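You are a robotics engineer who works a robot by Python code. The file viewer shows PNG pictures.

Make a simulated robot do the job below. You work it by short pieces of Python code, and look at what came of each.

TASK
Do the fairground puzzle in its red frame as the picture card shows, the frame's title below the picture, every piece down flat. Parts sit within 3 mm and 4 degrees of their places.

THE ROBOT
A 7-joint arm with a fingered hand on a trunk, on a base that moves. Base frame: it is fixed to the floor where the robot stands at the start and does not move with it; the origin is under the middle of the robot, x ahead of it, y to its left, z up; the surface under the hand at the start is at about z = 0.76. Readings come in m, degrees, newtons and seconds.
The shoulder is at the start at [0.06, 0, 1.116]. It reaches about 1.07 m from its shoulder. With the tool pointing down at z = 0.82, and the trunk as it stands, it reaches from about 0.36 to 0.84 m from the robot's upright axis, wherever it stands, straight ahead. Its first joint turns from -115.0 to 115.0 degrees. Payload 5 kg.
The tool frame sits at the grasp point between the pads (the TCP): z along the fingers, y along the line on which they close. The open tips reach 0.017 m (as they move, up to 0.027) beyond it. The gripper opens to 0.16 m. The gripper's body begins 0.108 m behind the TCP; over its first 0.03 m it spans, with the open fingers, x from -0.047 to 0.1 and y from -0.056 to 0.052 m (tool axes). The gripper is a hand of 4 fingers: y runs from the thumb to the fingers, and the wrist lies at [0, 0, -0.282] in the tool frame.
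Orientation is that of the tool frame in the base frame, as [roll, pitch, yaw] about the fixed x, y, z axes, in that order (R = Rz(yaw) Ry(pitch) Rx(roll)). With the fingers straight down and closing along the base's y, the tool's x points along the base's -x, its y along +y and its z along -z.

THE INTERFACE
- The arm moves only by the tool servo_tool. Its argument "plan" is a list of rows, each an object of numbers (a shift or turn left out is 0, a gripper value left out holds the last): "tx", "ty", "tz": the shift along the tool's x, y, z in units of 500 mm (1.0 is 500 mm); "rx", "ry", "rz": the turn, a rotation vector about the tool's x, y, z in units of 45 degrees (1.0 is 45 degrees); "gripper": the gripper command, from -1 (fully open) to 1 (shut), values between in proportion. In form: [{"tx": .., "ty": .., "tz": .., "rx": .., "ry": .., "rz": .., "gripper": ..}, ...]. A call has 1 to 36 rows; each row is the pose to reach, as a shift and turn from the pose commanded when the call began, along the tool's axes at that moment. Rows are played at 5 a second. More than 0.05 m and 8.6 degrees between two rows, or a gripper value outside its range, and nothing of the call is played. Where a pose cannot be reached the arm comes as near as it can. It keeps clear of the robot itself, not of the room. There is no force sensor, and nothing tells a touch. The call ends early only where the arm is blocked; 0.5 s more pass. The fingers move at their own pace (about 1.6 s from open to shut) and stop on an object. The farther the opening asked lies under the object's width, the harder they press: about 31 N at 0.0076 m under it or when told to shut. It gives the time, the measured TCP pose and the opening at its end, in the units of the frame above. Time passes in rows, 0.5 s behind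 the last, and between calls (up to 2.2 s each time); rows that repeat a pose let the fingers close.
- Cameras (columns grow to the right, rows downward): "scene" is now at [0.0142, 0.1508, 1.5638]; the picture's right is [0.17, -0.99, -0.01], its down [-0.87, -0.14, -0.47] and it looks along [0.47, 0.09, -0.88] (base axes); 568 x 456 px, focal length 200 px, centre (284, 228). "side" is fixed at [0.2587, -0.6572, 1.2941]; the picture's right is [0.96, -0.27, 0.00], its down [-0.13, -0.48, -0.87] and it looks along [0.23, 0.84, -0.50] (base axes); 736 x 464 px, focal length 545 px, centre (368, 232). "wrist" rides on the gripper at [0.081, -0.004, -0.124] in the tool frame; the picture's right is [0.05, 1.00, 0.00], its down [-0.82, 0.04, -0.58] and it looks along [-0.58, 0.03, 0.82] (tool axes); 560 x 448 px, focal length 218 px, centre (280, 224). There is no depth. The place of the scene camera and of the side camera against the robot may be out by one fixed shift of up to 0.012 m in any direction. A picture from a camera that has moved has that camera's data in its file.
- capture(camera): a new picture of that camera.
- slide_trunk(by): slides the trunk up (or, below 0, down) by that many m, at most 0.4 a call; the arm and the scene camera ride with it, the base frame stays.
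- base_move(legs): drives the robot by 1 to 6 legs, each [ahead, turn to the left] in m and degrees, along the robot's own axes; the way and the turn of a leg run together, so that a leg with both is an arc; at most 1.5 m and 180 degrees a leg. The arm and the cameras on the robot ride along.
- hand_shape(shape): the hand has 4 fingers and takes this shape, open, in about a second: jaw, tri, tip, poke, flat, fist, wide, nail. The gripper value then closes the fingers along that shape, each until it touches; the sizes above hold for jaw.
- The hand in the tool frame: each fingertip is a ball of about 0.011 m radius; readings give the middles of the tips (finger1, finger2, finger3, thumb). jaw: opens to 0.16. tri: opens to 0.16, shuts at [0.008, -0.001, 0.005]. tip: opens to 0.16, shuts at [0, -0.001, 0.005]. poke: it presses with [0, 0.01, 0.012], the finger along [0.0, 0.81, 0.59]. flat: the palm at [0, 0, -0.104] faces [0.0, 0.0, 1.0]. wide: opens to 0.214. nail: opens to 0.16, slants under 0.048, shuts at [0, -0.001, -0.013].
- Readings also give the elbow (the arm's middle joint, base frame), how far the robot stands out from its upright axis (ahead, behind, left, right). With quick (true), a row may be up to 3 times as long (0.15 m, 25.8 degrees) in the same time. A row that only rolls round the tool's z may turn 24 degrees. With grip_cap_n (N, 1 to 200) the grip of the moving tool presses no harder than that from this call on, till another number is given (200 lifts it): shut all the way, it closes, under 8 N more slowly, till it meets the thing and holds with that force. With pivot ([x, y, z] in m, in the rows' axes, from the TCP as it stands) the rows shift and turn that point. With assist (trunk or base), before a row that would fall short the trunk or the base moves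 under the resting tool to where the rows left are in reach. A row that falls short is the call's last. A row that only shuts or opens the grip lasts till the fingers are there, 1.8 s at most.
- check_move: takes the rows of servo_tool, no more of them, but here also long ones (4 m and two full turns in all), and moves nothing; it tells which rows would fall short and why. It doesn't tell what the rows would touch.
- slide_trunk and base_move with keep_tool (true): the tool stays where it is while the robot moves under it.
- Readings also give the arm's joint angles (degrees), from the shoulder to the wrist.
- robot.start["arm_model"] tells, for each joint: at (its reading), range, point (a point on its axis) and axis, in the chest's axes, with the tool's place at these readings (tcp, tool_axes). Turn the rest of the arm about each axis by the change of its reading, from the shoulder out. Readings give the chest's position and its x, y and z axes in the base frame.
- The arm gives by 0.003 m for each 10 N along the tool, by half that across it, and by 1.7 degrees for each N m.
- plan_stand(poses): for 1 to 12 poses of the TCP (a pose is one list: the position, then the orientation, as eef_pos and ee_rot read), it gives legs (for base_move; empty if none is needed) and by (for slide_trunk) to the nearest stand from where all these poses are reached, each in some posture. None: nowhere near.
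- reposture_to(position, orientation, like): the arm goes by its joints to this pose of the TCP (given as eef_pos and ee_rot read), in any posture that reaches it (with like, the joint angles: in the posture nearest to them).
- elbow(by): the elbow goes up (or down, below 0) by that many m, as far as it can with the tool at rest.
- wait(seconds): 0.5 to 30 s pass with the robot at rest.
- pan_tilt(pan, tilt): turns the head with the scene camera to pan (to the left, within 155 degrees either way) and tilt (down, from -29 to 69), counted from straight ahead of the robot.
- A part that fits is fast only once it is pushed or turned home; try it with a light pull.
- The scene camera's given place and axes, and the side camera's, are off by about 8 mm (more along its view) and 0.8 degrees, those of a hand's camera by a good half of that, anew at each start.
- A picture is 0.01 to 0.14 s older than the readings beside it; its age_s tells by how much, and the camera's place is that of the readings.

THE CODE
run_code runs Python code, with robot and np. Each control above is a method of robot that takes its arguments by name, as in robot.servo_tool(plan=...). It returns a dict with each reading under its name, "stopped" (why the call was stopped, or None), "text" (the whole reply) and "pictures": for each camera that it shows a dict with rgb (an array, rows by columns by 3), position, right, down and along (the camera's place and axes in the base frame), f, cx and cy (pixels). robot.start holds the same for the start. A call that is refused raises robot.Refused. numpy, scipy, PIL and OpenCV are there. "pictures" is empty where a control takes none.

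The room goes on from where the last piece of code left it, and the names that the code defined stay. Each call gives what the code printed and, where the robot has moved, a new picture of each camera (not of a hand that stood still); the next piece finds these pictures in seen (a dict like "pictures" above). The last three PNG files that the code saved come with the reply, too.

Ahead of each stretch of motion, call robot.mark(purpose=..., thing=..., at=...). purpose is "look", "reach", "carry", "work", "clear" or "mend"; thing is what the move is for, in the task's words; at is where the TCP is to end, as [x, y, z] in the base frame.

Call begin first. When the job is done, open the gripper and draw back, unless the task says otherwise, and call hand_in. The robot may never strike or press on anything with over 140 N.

Request:
begin()

```text
The code runs in /workdir/runs/start0.
time: 0.0
eef_pos: [0.6054, -0.103, 1.0415]
ee_rot: [179.9, 0.1, -180.0]
width: 0.16
shape: jaw
fingertips: [[0.0299, 0.0895, 0.0073], [0.0002, 0.0898, 0.0059], [-0.0303, 0.0903, 0.0071], [0.0005, -0.0923, 0.0037]]
joint angles: [12.9, 22.1, 4.7, 94.0, -23.7, 75.2, -118.5]
elbow: [0.2412, -0.0371, 1.46]
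trunk travel left (down, up): [-0.725, 0.265]
robot x, y, heading: [-0.0041, -0.0018, -0.2]
stands out: [0.668, 0.302, 0.345, 0.347]
chest position: [-0.0013, -0.0135, 1.1184]
chest axes: [[1.0, 0.0, -0.0001], [0.0, 0.9999, 0.0117], [0.0001, -0.0117, 0.9999]]
head pan, tilt: [9.5, 61.9]
at 0 s; pictures: scene, wrist, side
```

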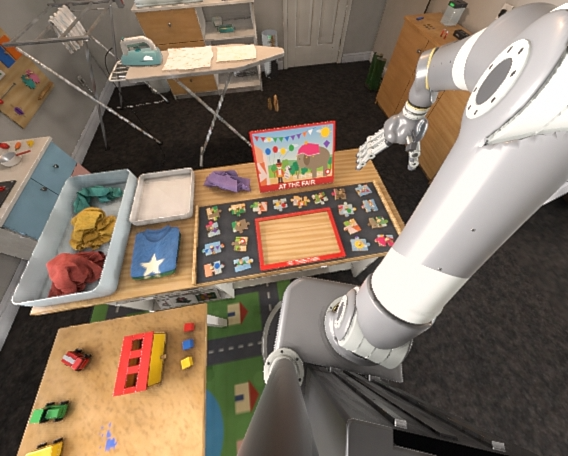

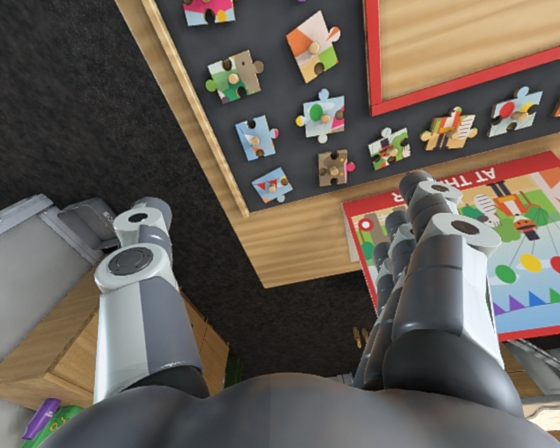

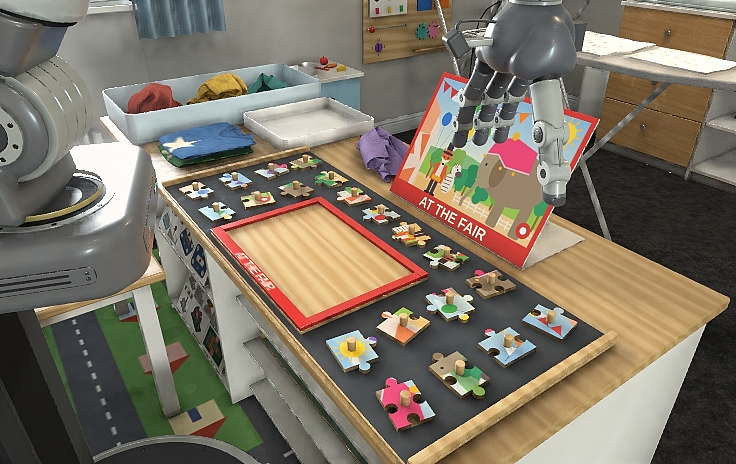

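```python
import numpy as np, cv2, os, pickle
from PIL import Image
print(robot.start.keys())
print(robot.start['arm_model'])
P0=robot.start['pictures']
for k,v in P0.items():
    print(k,{a:b for a,b in v.items() if a!='rgb'})
def crop(p,box,s,name):
    im=Image.fromarray(p['rgb'] if isinstance(p,dict) else p).crop(box)
    im=im.resize((int(im.width*s),int(im.height*s)),Image.LANCZOS); im.save(name)
crop(P0['scene'],(180,110,420,300),5,'a.png')
crop(P0['side'],(150,60,640,464),2.6,'b.png')
crop(P0['wrist'],(140,0,560,340),3,'c.png')
print(os.getcwd())
```

```text
dict_keys(['stopped', 'text', 'time', 'eef_pos', 'ee_rot', 'width', 'shape', 'fingertips', 'joint angles', 'elbow', 'trunk travel left (down, up)', 'robot x, y, heading', 'stands out', 'chest position', 'chest axes', 'head pan, tilt', 'pictures', 'arm_model'])
{'at': [12.94, 22.08, 4.7, 94.03, -23.72, 75.25, -118.52], 'range': [[-112.0, 112.0], [-18.0, 155.0], [-147.0, 147.0], [2.0, 147.0], [-164.0, 164.0], [-164.0, 164.0], [-172.0, 172.0]], 'point': [[0.0599, 0.0118, -0.1015], [0.0599, 0.013, -0.0015], [0.1025, 0.0045, 0.1061], [0.238, -0.0206, 0.3426], [0.367, -0.0397, 0.3231], [0.605, -0.0733, 0.2062], [0.6051, -0.0749, 0.1363]], 'axis': [[0.0001, -0.0117, -0.9999], [0.2239, 0.9745, -0.0114], [0.3663, -0.0733, 0.9276], [0.1492, 0.9886, 0.0192], [0.8904, -0.1259, -0.4373], [0.4139, 0.7495, -0.5167], [0.0012, -0.0225, -0.9997]], 'slides': [False, False, False, False, False, False, False], 'tcp': [0.6053, -0.0796, -0.0754], 'tool_axes': [[-1.0, -0.0001, -0.0012], [-0.0001, 0.9998, -0.0225], [0.0012, -0.0225, -0.9997]]}
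scene {'position': array([0.0142, 0.1508, 1.5638]), 'right': array([ 0.1652, -0.9862, -0.0115]), 'down': array([-0.8697, -0.1402, -0.4733]), 'along': array([ 0.4651,  0.0882, -0.8808]), 'f': 199.8, 'cx': 284.0, 'cy': 228.0, 'age_s': 0.095}
wrist {'position': array([ 0.524 , -0.1086,  1.1656]), 'right': array([-0.0512,  0.9987,  0.0014]), 'down': array([0.8148, 0.0408, 0.5784]), 'along': array([ 0.5776,  0.0307, -0.8158]), 'f': 218.0, 'cx': 280.0, 'cy': 224.0, 'age_s': 0.101}
side {'position': array([ 0.2587, -0.6572,  1.2941]), 'right': array([ 0.963 , -0.2694,  0.    ]), 'down': array([-0.1339, -0.4785, -0.8678]), 'along': array([ 0.2338,  0.8357, -0.4969]), 'f': 545.2, 'cx': 368.0, 'cy': 232.0, 'age_s': 0.114}
/workdir/runs/start0
at 0 s; pictures: a.png, b.png, c.png
```

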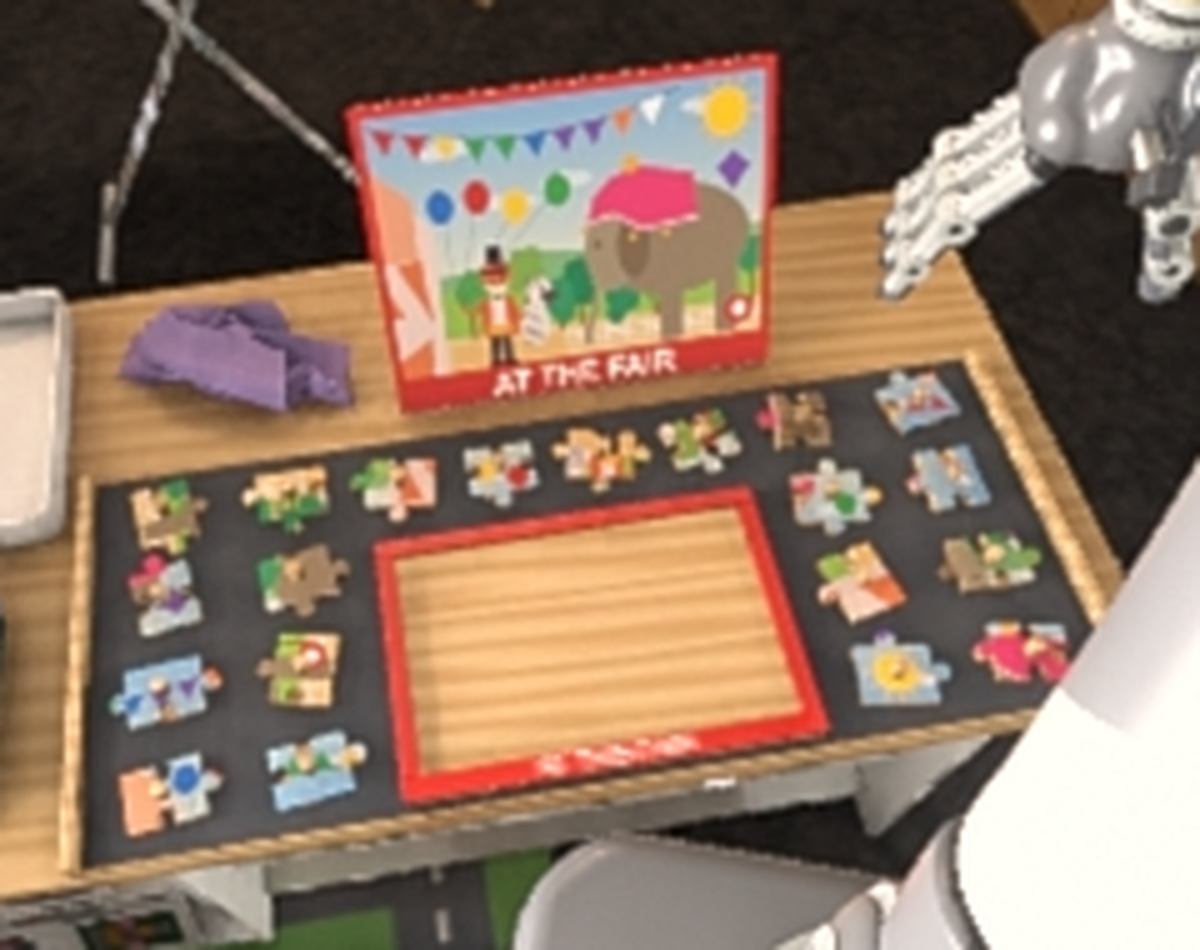

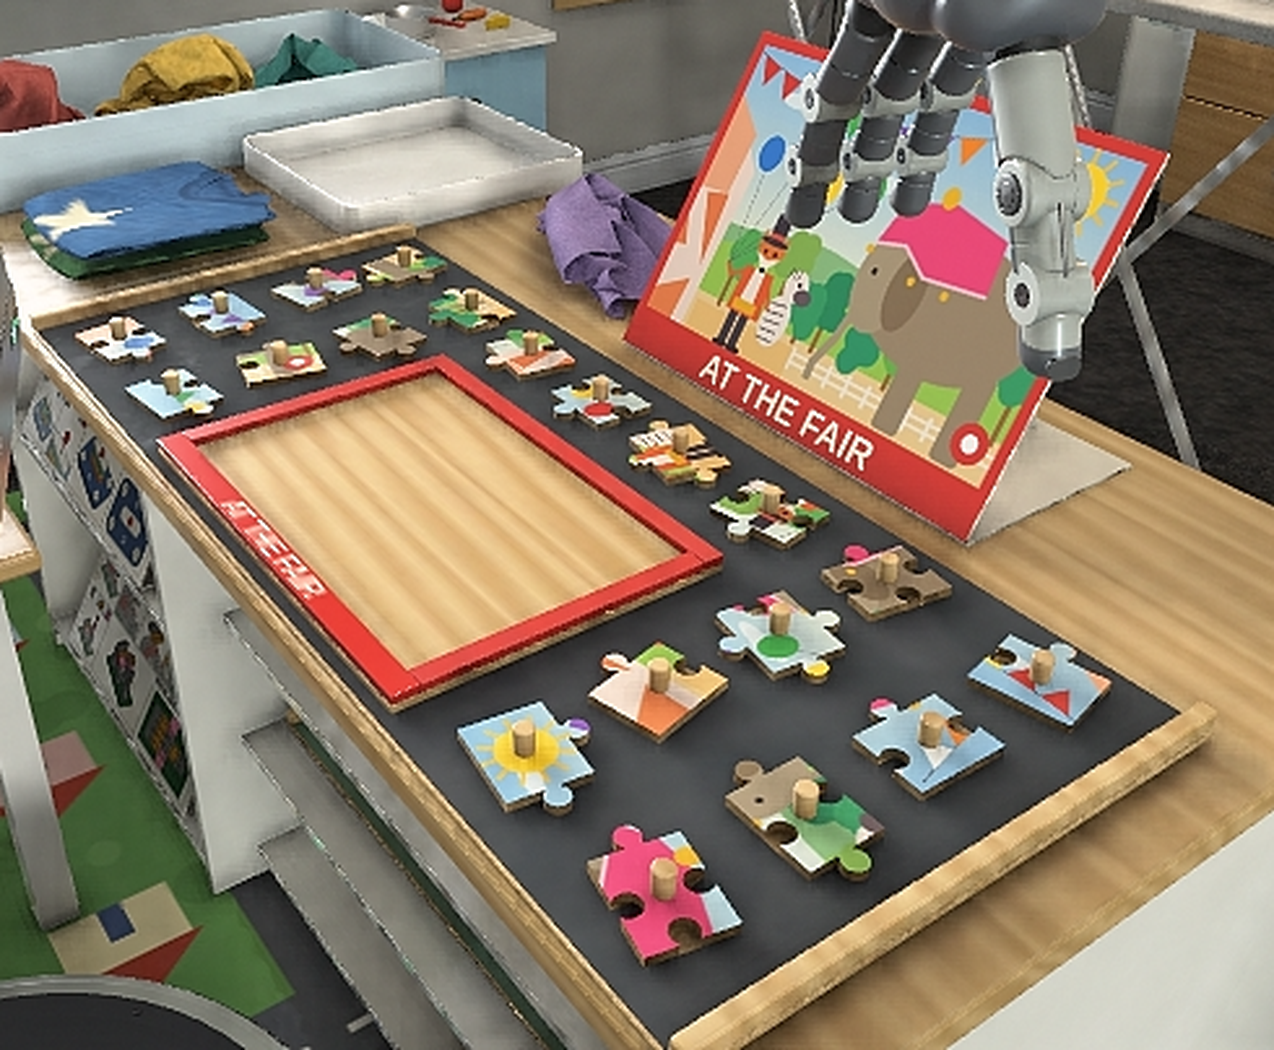

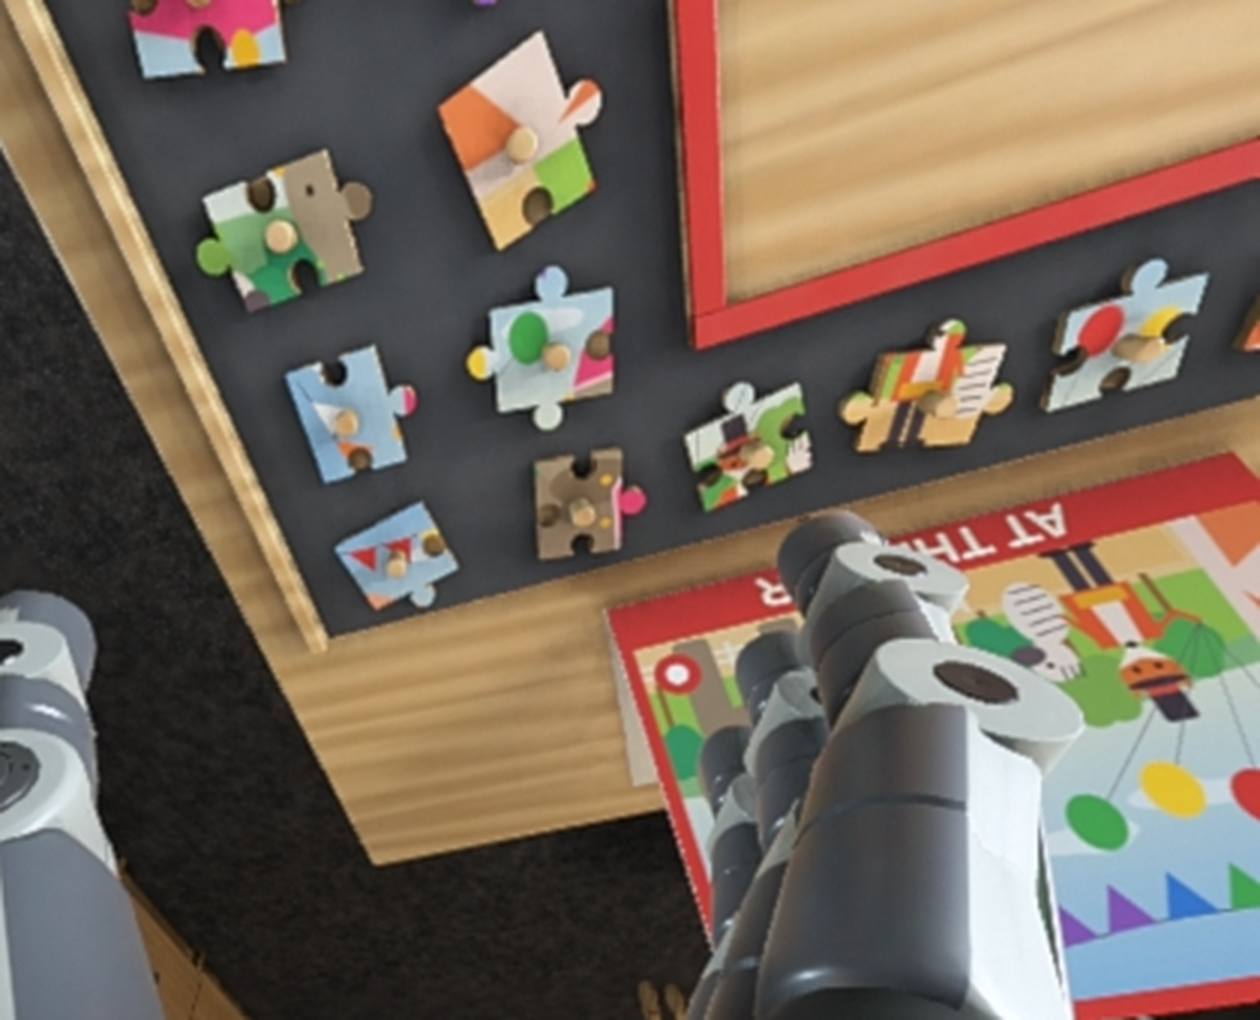

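```python
from scipy.spatial.transform import Rotation as Rot
def Rcam(p): return np.array([p['right'],p['down'],p['along']],float)
def proj(p,X):
    X=np.asarray(X,float); c=(X-p['position'])@Rcam(p).T
    return np.stack([p['cx']+p['f']*c[...,0]/c[...,2],p['cy']+p['f']*c[...,1]/c[...,2]],-1)
def ray(p,uv):
    uv=np.asarray(uv,float)
    d=np.stack([(uv[...,0]-p['cx'])/p['f'],(uv[...,1]-p['cy'])/p['f'],np.ones(uv.shape[:-1])],-1)@Rcam(p)
    return d
def back(p,uv,z):
    d=ray(p,uv); t=(z-p['position'][2])/d[...,2]
    return p['position']+d*t[...,None]
def tri(obs):
    A=np.zeros((3,3));b=np.zeros(3)
    for p,uv in obs:
        d=ray(p,uv);d/=np.linalg.norm(d);M=np.eye(3)-np.outer(d,d);A+=M;b+=M@p['position']
    return np.linalg.solve(A,b)
def ortho(p,z,x0,x1,y0,y1,res):
    # top view: up = +x, right = -y
    xs=np.arange(x1,x0,-res);ys=np.arange(y1,y0,-res)
    X=np.stack(list(np.meshgrid(xs,ys,indexing='ij'))+[np.full((len(xs),len(ys)),z)],-1)
    uv=(proj(p,X)-0.5).astype(np.float32)
    return cv2.remap(p['rgb'],uv[...,0],uv[...,1],cv2.INTER_CUBIC)
# frame outer corners
sc={'FL':(180+376/5,110+545/5),'FR':(180+752/5,110+487/5),'NR':(180+830/5,110+730/5),'NL':(180+402/5,110+803/5)}
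sd={'FL':(150+443/2.6,60+354/2.6),'FR':(150+722/2.6,60+555/2.6),'NR':(150+393/2.6,60+702/2.6),'NL':(150+158/2.6,60+440/2.6)}
for k in sc: print(k,tri([(P0['scene'],sc[k]),(P0['side'],sd[k])]))
print(tri([(P0['scene'],sc['FR']),(P0['wrist'],(140+697/3,348/3))]),tri([(P0['side'],sd['FR']),(P0['wrist'],(140+697/3,348/3))]))
for k,n in (('scene','a.png'),('side','b.png'),('wrist','c.png')):
    Image.fromarray(ortho(P0[k],0.77,0.3,0.85,-0.35,0.55,0.0006)).save(n)
```

```text
FL [0.44287458 0.36297667 0.79205378]
FR [0.55761764 0.03394889 0.79147192]
NR [ 0.3337326  -0.04418359  0.78451197]
NL [0.21711445 0.28853871 0.78678317]
[0.5726341  0.0364501  0.78513388] [0.57008584 0.04897218 0.77473379]
at 0 s; pictures: a.png, b.png, c.png
```

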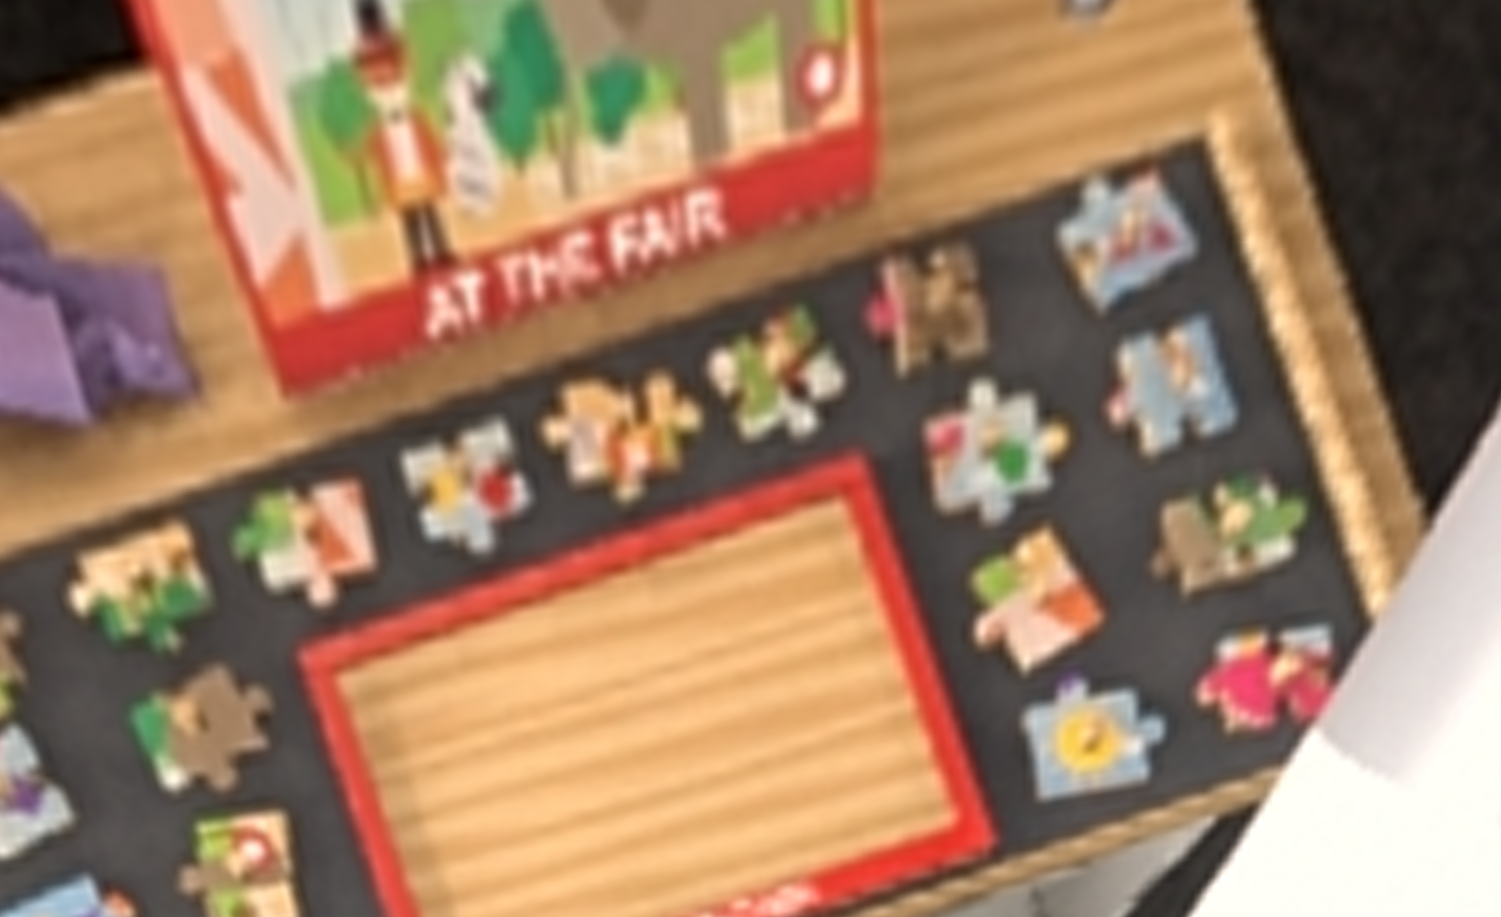

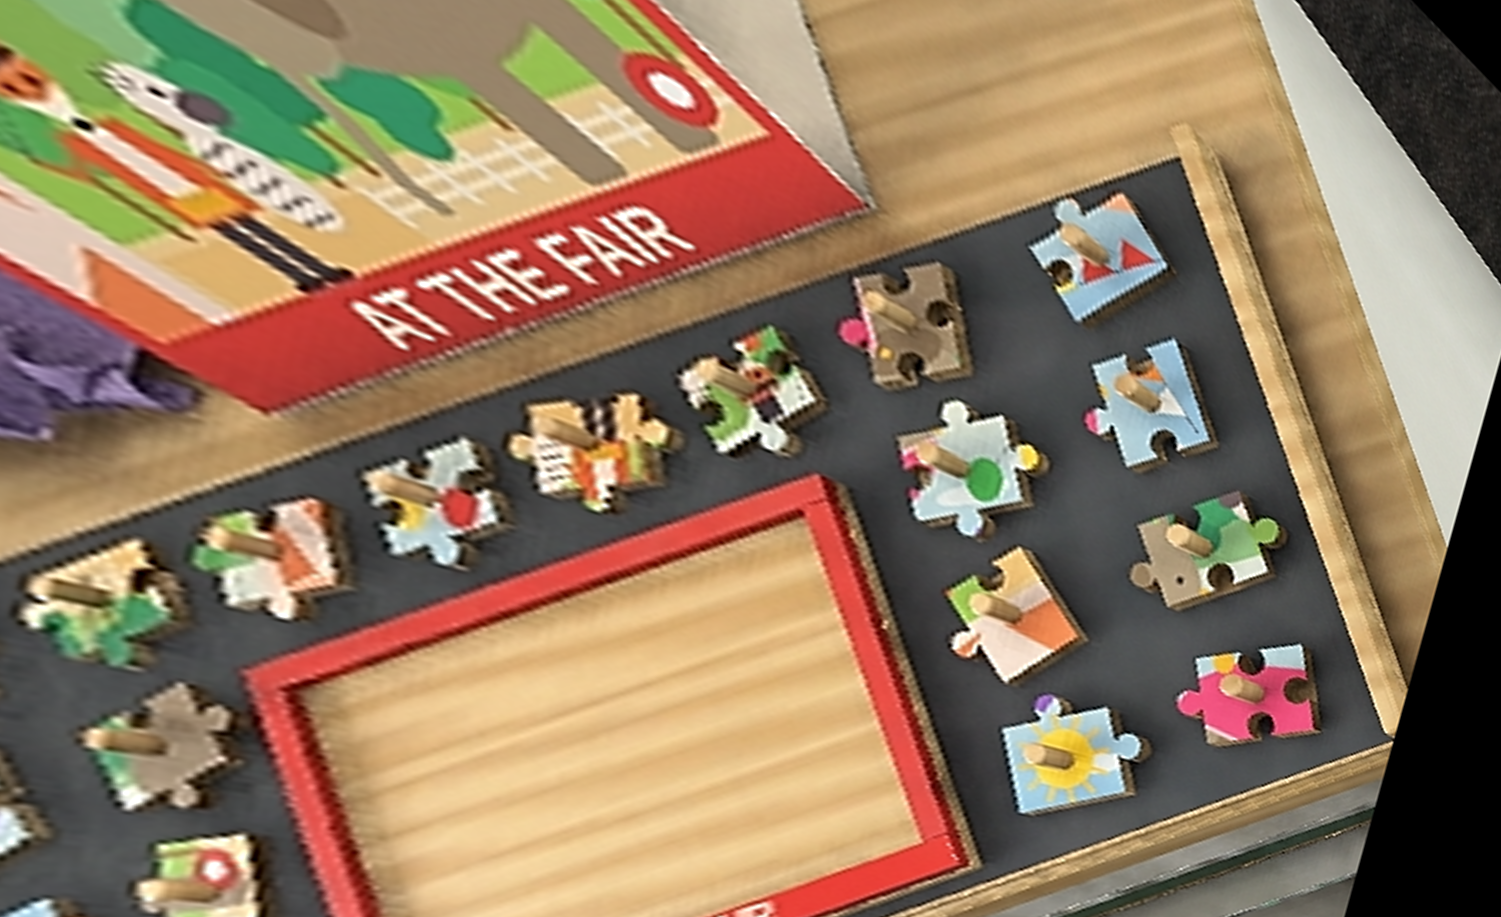

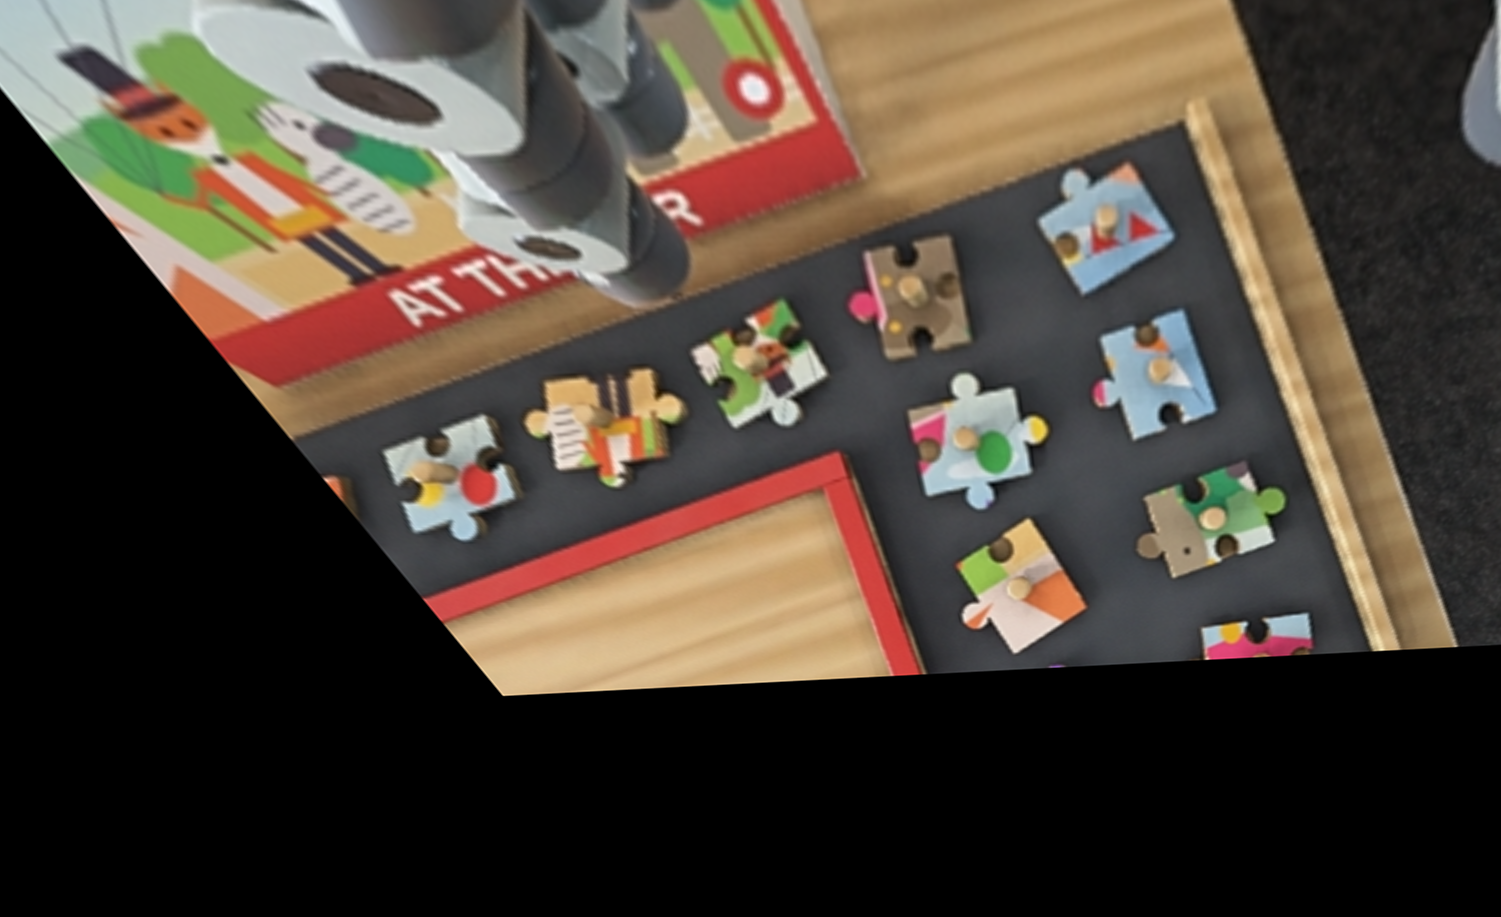

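```python
def ortho2(p,z,c,ang,w,h,res,interp=cv2.INTER_CUBIC):
    # view centred on c; 'up' axis at heading ang (deg)
    a=np.radians(ang);up=np.array([np.cos(a),np.sin(a)]);rt=np.array([np.sin(a),-np.cos(a)])
    us=(np.arange(int(round(w/res)))+0.5)*res-w/2;vs=h/2-(np.arange(int(round(h/res)))+0.5)*res
    XY=np.asarray(c)[None,None,:2]+us[None,:,None]*rt+vs[:,None,None]*up
    X=np.concatenate([XY,np.full(XY.shape[:2]+(1,),z)],-1)
    uv=(proj(p,X)-0.5).astype(np.float32)
    return cv2.remap(p['rgb'],uv[...,0],uv[...,1],interp)
Image.fromarray(ortho2(P0['scene'],0.775,(0.43,0.18),19.3,0.95,0.42,0.0006)).save('a.png')
Image.fromarray(ortho2(P0['side'],0.775,(0.43,0.18),19.3,0.95,0.42,0.0006)).save('b.png')
# card
def warpq(p,q,W,H):
    M=cv2.getPerspectiveTransform(np.float32(q)-0.5,np.float32([[0,0],[W,0],[W,H],[0,H]]))
    return cv2.warpPerspective(p['rgb'],M,(W,H),flags=cv2.INTER_CUBIC)
q1=[(180+347/5,110+108/5),(180+778/5,110+53/5),(180+768/5,110+360/5),(180+402/5,110+413/5)]
q2=[(150+764/2.6,60+31/2.6),(150+1170/2.6,60+154/2.6),(150+968/2.6,60+543/2.6),(150+624/2.6,60+340/2.6)]
Image.fromarray(np.vstack([warpq(P0['scene'],q1,900,680),warpq(P0['side'],q2,900,680)])).save('c.png')
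for a,b in zip(q1,q2): print(tri([(P0['scene'],a),(P0['side'],b)]))
```

```text
[0.7294651  0.42448008 1.01710796]
[0.8580979  0.07217032 1.01477938]
[0.72778839 0.02466515 0.77564875]
[0.60114321 0.37643679 0.77877717]
at 0 s; pictures: a.png, b.png, c.png
```

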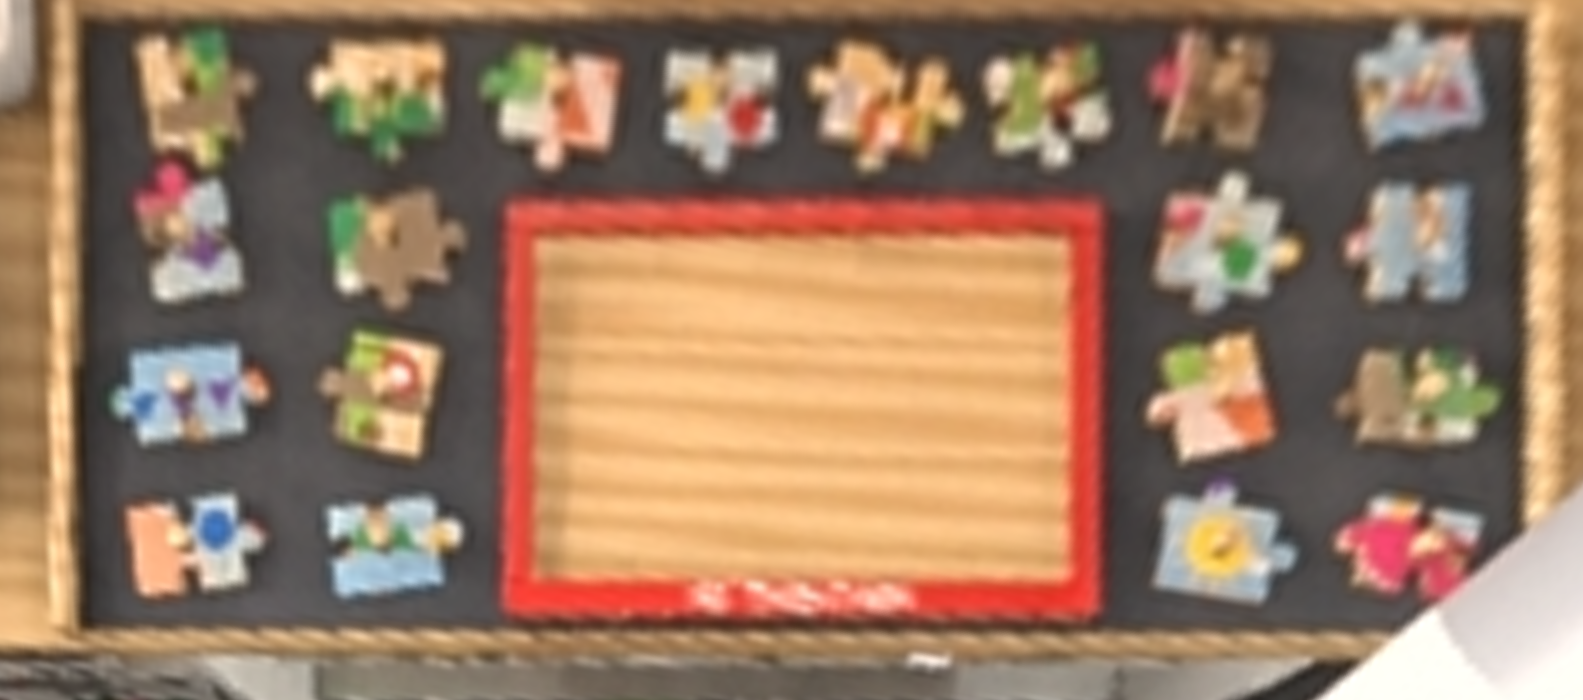

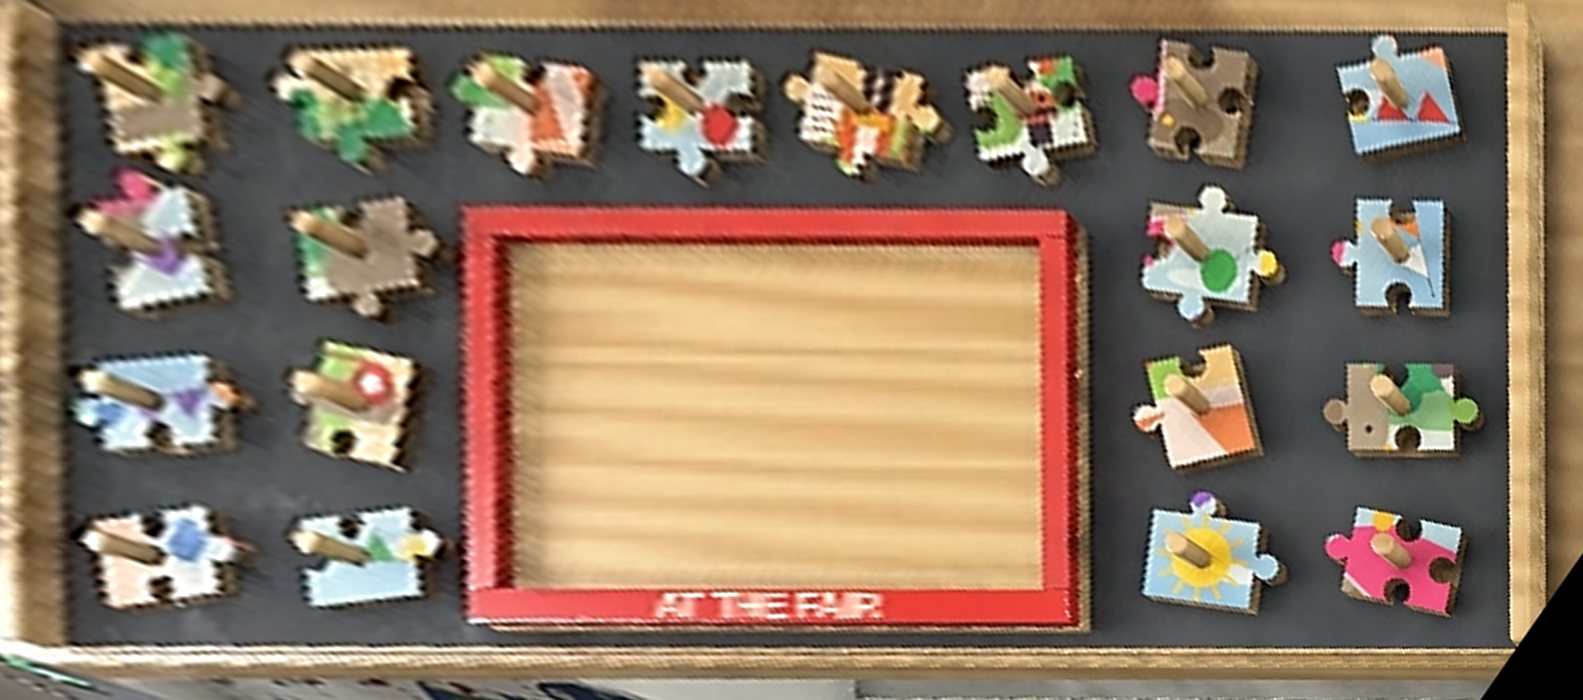

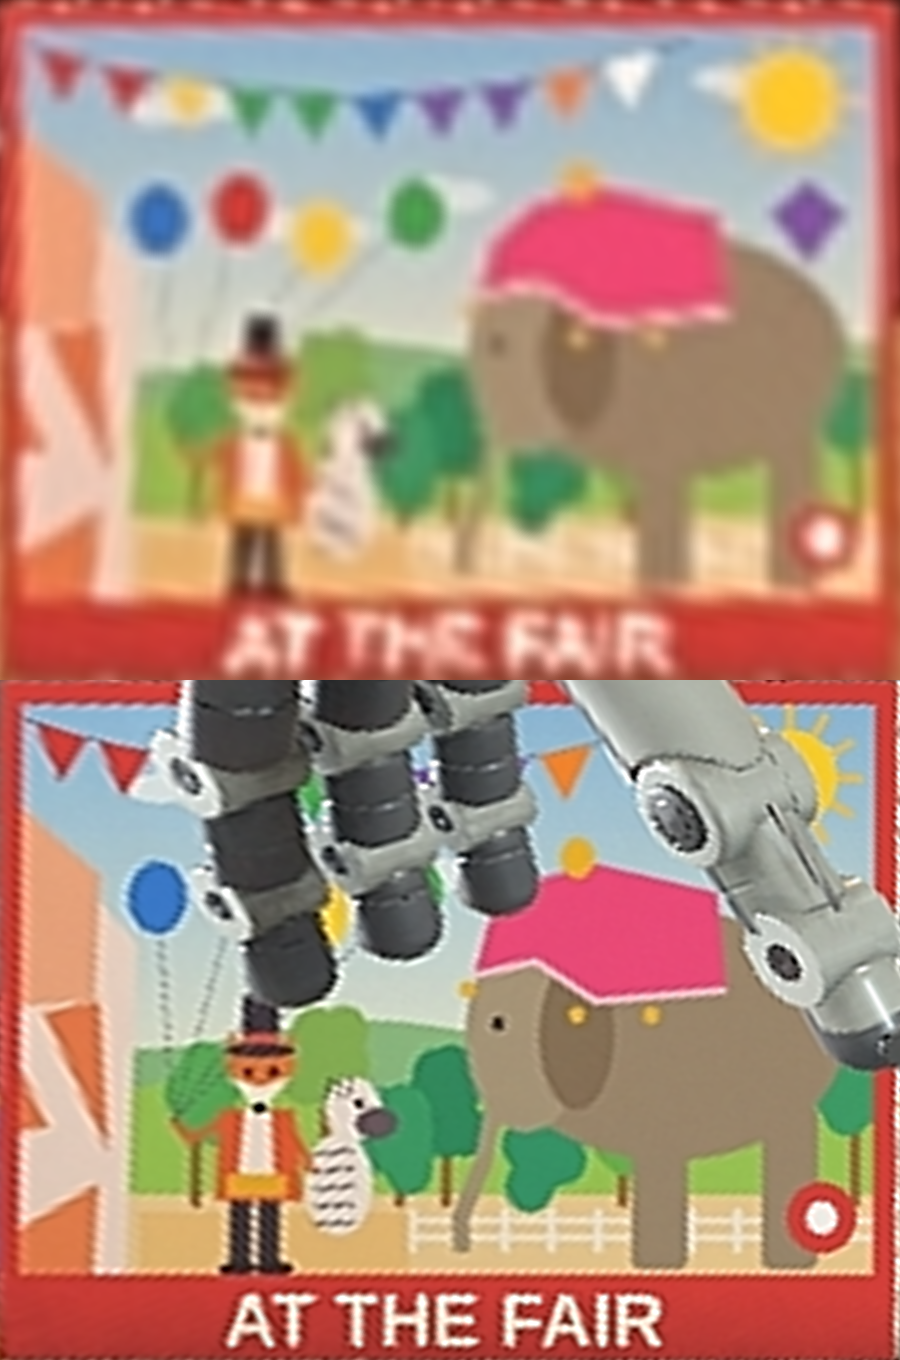

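```python
ANG=19.3
def F2B(u,v,c=(0.43,0.18),ang=ANG):
    a=np.radians(ang);return np.array(c)+u*np.array([np.sin(a),-np.cos(a)])+v*np.array([np.cos(a),np.sin(a)])
def px2b(px,py): return F2B((px-791.5)*0.0006,(350-py)*0.0006)
# name: (px,py in scene ortho, cell, rough rotation needed (deg ccw))
PC={'A1':(190,100,(3,3),80),'A2':(385,90,(3,2),180),'A3':(558,98,(2,0),185),'A4':(720,97,(1,1),180),'A5':(885,97,(3,1),195),'A6':(1047,92,(2,1),172),'A7':(1222,90,(2,3),-82),'A8':(1420,88,(0,0),168),
'B1':(190,240,(1,4),82),'B2':(390,245,(2,4),172),'B7':(1222,245,(1,2),188),'B8':(1418,243,(0,3),90),
'C1':(190,393,(0,2),-3),'C2':(387,395,(3,4),-80),'C7':(1218,395,(3,0),-103),'C8':(1417,397,(2,2),180),
'D1':(185,547,(1,0),-6),'D2':(387,548,(0,1),175),'D7':(1218,548,(0,4),188),'D8':(1415,550,(1,3),10)}
def cellxy(r,c): return px2b(535+107*(c+.5),235+86.5*(r+.5))
for k,v in PC.items(): print(k,px2b(*v[:2]).round(3),np.linalg.norm(px2b(*v[:2])).round(3),v[2],cellxy(*v[2]).round(3),np.linalg.norm(cellxy(*v[2])).round(3))
for cell in [(3,0),(3,2),(3,4),(2,2)]:
  for yaw in (199,109,19,-71):
    xy=cellxy(*cell)
    r=robot.plan_stand(poses=[[float(xy[0]),float(xy[1]),0.795,180,0,yaw]])
    print(cell,yaw,r['text'].replace('\n',' | ')[:250])
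```

```text
A1 [0.452 0.57 ] 0.728 (3, 3) [0.347 0.076] 0.355
A2 [0.497 0.462] 0.678 (3, 2) [0.326 0.137] 0.353
A3 [0.526 0.362] 0.639 (2, 0) [0.332 0.275] 0.431
A4 [0.559 0.271] 0.621 (1, 1) [0.403 0.231] 0.464
A5 [0.592 0.177] 0.618 (3, 1) [0.305 0.197] 0.363
A6 [0.627 0.086] 0.633 (2, 1) [0.354 0.214] 0.413
A7 [ 0.663 -0.012] 0.663 (2, 3) [0.396 0.093] 0.407
A8 [ 0.703 -0.124] 0.714 (0, 0) [0.43  0.309] 0.53
B1 [0.373 0.542] 0.658 (1, 4) [0.466 0.05 ] 0.469
B2 [0.41  0.428] 0.593 (2, 4) [0.417 0.033] 0.419
B7 [ 0.575 -0.043] 0.576 (1, 2) [0.424 0.171] 0.457
B8 [ 0.615 -0.154] 0.634 (0, 3) [0.494 0.127] 0.51
C1 [0.286 0.512] 0.587 (0, 2) [0.473 0.188] 0.509
C2 [0.324 0.4  ] 0.515 (3, 4) [0.368 0.015] 0.369
C7 [ 0.489 -0.07 ] 0.494 (3, 0) [0.283 0.258] 0.383
C8 [ 0.527 -0.184] 0.558 (2, 2) [0.375 0.154] 0.405
D1 [0.198 0.484] 0.523 (1, 0) [0.381 0.292] 0.48
D2 [0.238 0.37 ] 0.44 (0, 1) [0.452 0.249] 0.515
D7 [ 0.402 -0.101] 0.415 (0, 4) [0.515 0.067] 0.52
D8 [ 0.44  -0.213] 0.489 (1, 3) [0.445 0.11 ] 0.459
(3, 0) 199 legs: [] | by: 0.0
(3, 0) 109 legs: [] | by: 0.0
(3, 0) 19 legs: [] | by: 0.0
(3, 0) -71 legs: [] | by: 0.0
(3, 2) 199 legs: [] | by: 0.0
(3, 2) 109 legs: [] | by: 0.0
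(3, 2) 19 legs: [] | by: 0.0
(3, 2) -71 legs: [] | by: 0.0
(3, 4) 199 legs: [] | by: 0.0
(3, 4) 109 legs: [] | by: 0.0
(3, 4) 19 legs: [] | by: 0.0
(3, 4) -71 legs: [] | by: 0.0
(2, 2) 199 legs: [] | by: 0.0
(2, 2) 109 legs: [] | by: 0.0
(2, 2) 19 legs: [] | by: 0.0
(2, 2) -71 legs: [] | by: 0.0
at 0 s; pictures: scene, wrist, side
```

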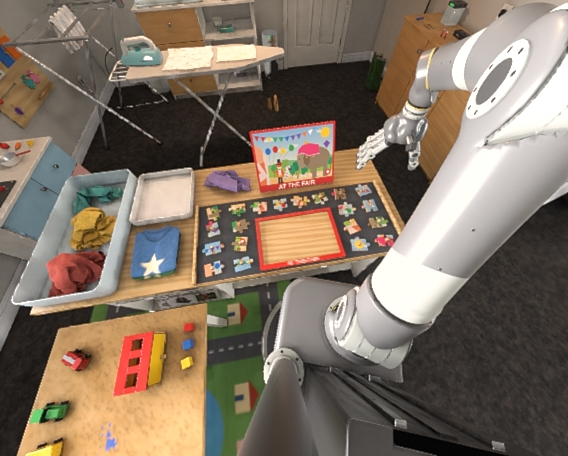

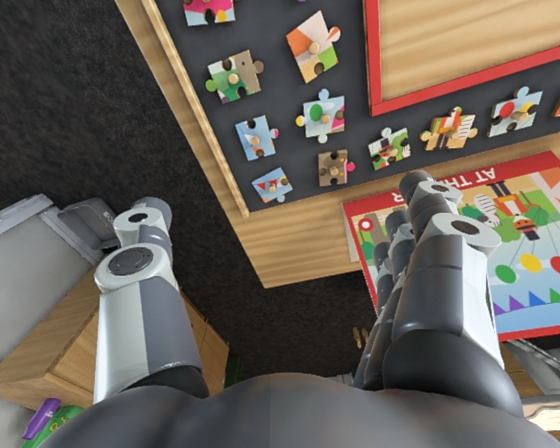

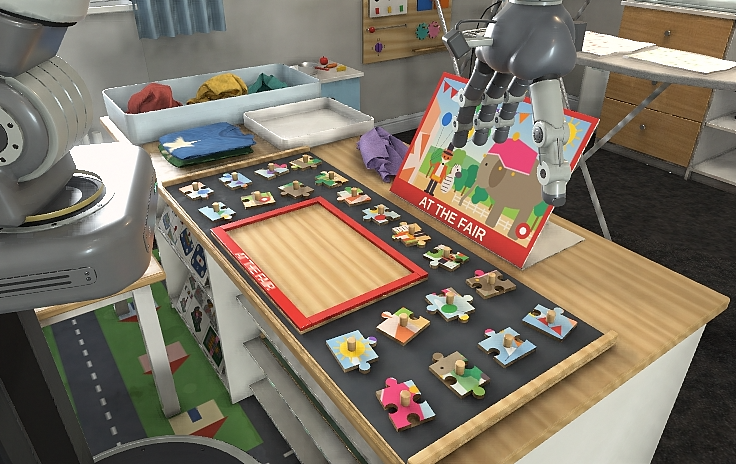

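```python
AM=robot.start['arm_model']
def fk(q,chest_p,chest_R):
    T=np.eye(4);pts=[]
    for i in range(7):
        ax=np.array(AM['axis'][i]);ax/=np.linalg.norm(ax);p=np.array(AM['point'][i])
        pts.append((T@np.r_[p,1])[:3])
        R=Rot.from_rotvec(ax*np.radians(q[i]-AM['at'][i])).as_matrix()
        Ti=np.eye(4);Ti[:3,:3]=R;Ti[:3,3]=p-R@p;T=T@Ti
    T0=np.eye(4);T0[:3,:3]=np.array(AM['tool_axes']).T;T0[:3,3]=AM['tcp']
    C=np.eye(4);C[:3,:3]=np.array(chest_R).T;C[:3,3]=chest_p
    return C@T@T0,[(C@np.r_[p,1])[:3] for p in pts]
S=robot.start
T,pts=fk(S['joint angles'],S['chest position'],S['chest axes']);print(T.round(4),np.round(pts,3))
def Tof(pos,rpy):
    T=np.eye(4);T[:3,:3]=Rot.from_euler('xyz',rpy,degrees=True).as_matrix();T[:3,3]=pos;return T
def Tdown(pos,yaw): return Tof(pos,[180,0,yaw])
CMD={'p':np.array(S['eef_pos'],float),'yaw':180.0}
def row(p,yaw,g=None,base=None):
    base=base or CMD
    T0=Tdown(base['p'],base['yaw']);d=T0[:3,:3].T@(np.asarray(p)-base['p'])
    r={'tx':float(d[0]/.5),'ty':float(d[1]/.5),'tz':float(d[2]/.5),'rz':float(-(yaw-base['yaw'])/45)}
    if g is not None:r['gripper']=float(g)
    return r
for cell in [(3,0),(3,2),(3,4)]:
    xy=cellxy(*cell)
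    rows=[row([*xy,0.9],180)]+[row([*xy,0.795],y) for y in (180,200,220,240,260)]
    print(cell,robot.check_move(plan=rows)['text'])
    rows=[row([*xy,0.9],180)]+[row([*xy,0.795],y) for y in (180,150,120,90,60,30,0,-30,-60,-90,-120)]
    print(cell,robot.check_move(plan=rows)['text'])
```

```text
[[-1.000e+00 -7.000e-04  2.000e-03  6.044e-01]
 [-7.000e-04  1.000e+00 -1.080e-02 -9.190e-02]
 [-2.000e-03 -1.080e-02 -9.999e-01  1.042e+00]
 [ 0.000e+00  0.000e+00  0.000e+00  1.000e+00]] [[ 5.900e-02 -1.000e-03  1.017e+00]
 [ 5.900e-02 -0.000e+00  1.117e+00]
 [ 1.010e-01 -1.000e-02  1.225e+00]
 [ 2.370e-01 -3.800e-02  1.461e+00]
 [ 3.660e-01 -5.700e-02  1.441e+00]
 [ 6.040e-01 -8.900e-02  1.324e+00]
 [ 6.040e-01 -9.000e-02  1.254e+00]]
(3, 0) every row is in reach
fingertips at the last pose, as now bent (base frame): [[0.19, 0.244, 0.786], [0.195, 0.274, 0.786], [0.2, 0.303, 0.786], [0.374, 0.242, 0.789]]
(3, 0) would fall short: row 12 (row 12: the arm would meet the robot's body; short by 0.0 m and 6.0 degrees; another posture of the arm reaches the last pose; with assist the robot looks for a place from which the rows are in reach)
fingertips at the last pose, as now bent (base frame): [[0.191, 0.277, 0.786], [0.206, 0.303, 0.786], [0.221, 0.329, 0.786], [0.363, 0.212, 0.789]]
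(3, 2) every row is in reach
fingertips at the last pose, as now bent (base frame): [[0.232, 0.123, 0.786], [0.237, 0.152, 0.786], [0.243, 0.182, 0.786], [0.417, 0.121, 0.79]]
(3, 2) every row is in reach
fingertips at the last pose, as now bent (base frame): [[0.233, 0.156, 0.786], [0.248, 0.182, 0.786], [0.263, 0.208, 0.786], [0.406, 0.091, 0.79]]
(3, 4) every row is in reach
fingertips at the last pose, as now bent (base frame): [[0.275, 0.002, 0.786], [0.28, 0.031, 0.786], [0.285, 0.061, 0.786], [0.459, 0.0, 0.79]]
(3, 4) every row is in reach
fingertips at the last pose, as now bent (base frame): [[0.276, 0.035, 0.786], [0.291, 0.061, 0.786], [0.306, 0.087, 0.786], [0.448, -0.03, 0.79]]
at 0 s; pictures: scene, wrist, side
```

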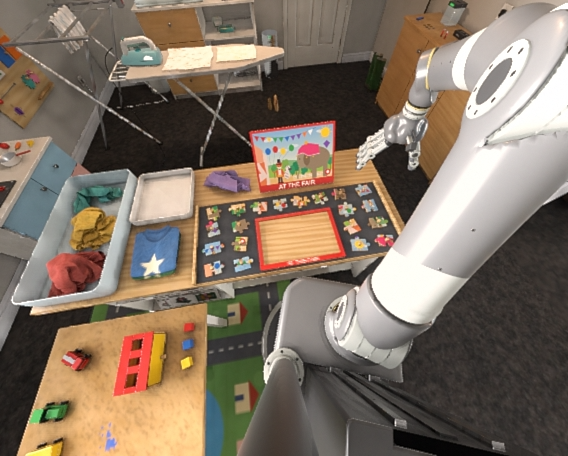

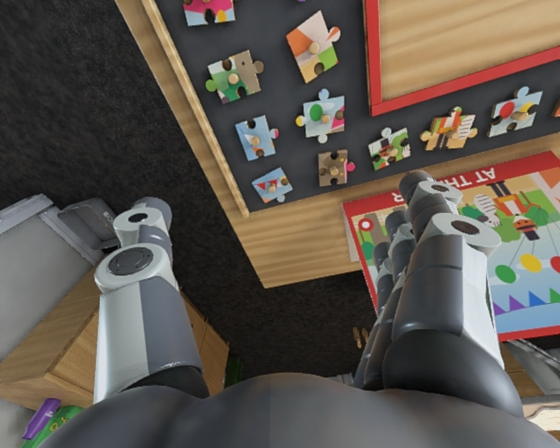

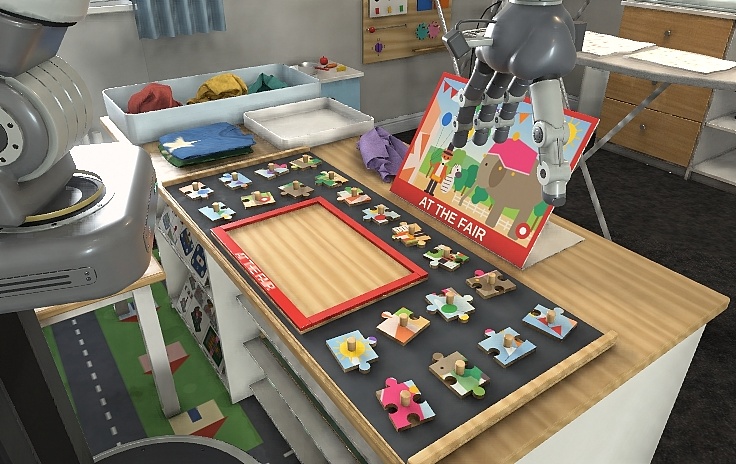

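```python
LOG=[]   # all wrist/side pictures with readings
STATE={'g':-1.0}
def keep(r,tag):
    rec={k:v for k,v in r.items() if k not in('text','pictures')}
    rec['tag']=tag;rec['cmd']=(CMD['p'].copy(),CMD['yaw'])
    rec['pics']=dict(r.get('pictures',{}))
    LOG.append(rec);return rec
def snap(r,tag,cams=('wrist',)):
    rec=keep(r,tag)
    for c in cams:
        if c not in rec['pics']:
            rr=robot.capture(camera=c);rec['pics'][c]=rr['pictures'][c]
    return rec
def show(r):
    print({k:r[k] for k in('stopped','time','eef_pos','ee_rot','width','fingertips','joint angles') if k in r})
def gval(w): return float(np.clip(1-w/0.08,-1,1))
def play(pts,**kw):
    rows=[row(p,y,g) for p,y,g in pts]
    r=robot.servo_tool(plan=rows,**kw)
    if r['stopped']: print('STOPPED',r['stopped'],r['text'])
    CMD['p']=np.array(pts[-1][0],float);CMD['yaw']=float(pts[-1][1])
    if pts[-1][2] is not None: STATE['g']=pts[-1][2]
    return r
def line(p1,y1=None,g1=None,step=0.035,n=None):
    p0=CMD['p'];y0=CMD['yaw'];p1=np.array(p1,float);y1=y0 if y1 is None else y1
    if n is None: n=max(1,int(np.ceil(max(np.linalg.norm(p1-p0)/step,abs(y1-y0)/8.0))))
    return [(p0+(p1-p0)*(i+1)/n,y0+(y1-y0)*(i+1)/n,g1) for i in range(n)]
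keep(robot.start,'start')
xy=px2b(*PC['A8'][:2])
robot.mark(purpose='reach',thing='puzzle piece with the red flags (top-left corner)',at=[float(xy[0]),float(xy[1]),0.79])
r=robot.hand_shape(shape='tip');show(r);snap(r,'tipshape')
r=play(line([0.66,-0.115,0.93],180,gval(0.036),n=6));show(r);print(r['text']);snap(r,'A8_high')
```

```text
{'stopped': None, 'time': 0.9, 'eef_pos': [0.6053, -0.1033, 1.0416], 'ee_rot': [179.9, 0.1, -180.0], 'width': 0.16, 'fingertips': [[0.0295, 0.122, -0.0119], [0.0002, 0.0898, 0.0059], [-0.0299, 0.1214, -0.0121], [0.0003, -0.0919, 0.004]], 'joint angles': [13.0, 22.1, 4.7, 94.0, -23.6, 75.2, -118.6]}
{'stopped': None, 'time': 3.4, 'eef_pos': [0.6604, -0.1149, 0.9288], 'ee_rot': [179.9, 0.1, -180.0], 'width': 0.0396, 'fingertips': [[0.0298, 0.1213, -0.0099], [0.0004, 0.0234, 0.0046], [-0.03, 0.1206, -0.0118], [-0.0001, -0.0354, 0.004]], 'joint angles': [12.7, 36.8, 4.4, 88.2, -21.4, 64.4, -114.5]}
time: 3.4
eef_pos: [0.6604, -0.1149, 0.9288]
ee_rot: [179.9, 0.1, -180.0]
width: 0.0396
shape: tip
fingertips: [[0.0298, 0.1213, -0.0099], [0.0004, 0.0234, 0.0046], [-0.03, 0.1206, -0.0118], [-0.0001, -0.0354, 0.004]]
joint angles: [12.7, 36.8, 4.4, 88.2, -21.4, 64.4, -114.5]
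elbow: [0.3189, -0.0539, 1.4017]
joints allow a turn about the tool's z of: [360.0, -70.0]
trunk travel left (down, up): [-0.725, 0.265]
robot x, y, heading: [-0.0041, -0.0018, -0.2]
stands out: [0.721, 0.302, 0.345, 0.347]
chest position: [-0.0013, -0.0135, 1.1184]
chest axes: [[1.0, 0.0, -0.0001], [0.0, 0.9999, 0.0117], [0.0001, -0.0117, 0.9999]]
head pan, tilt: [9.5, 61.9]
at 3 s; pictures: scene, wrist, side
```

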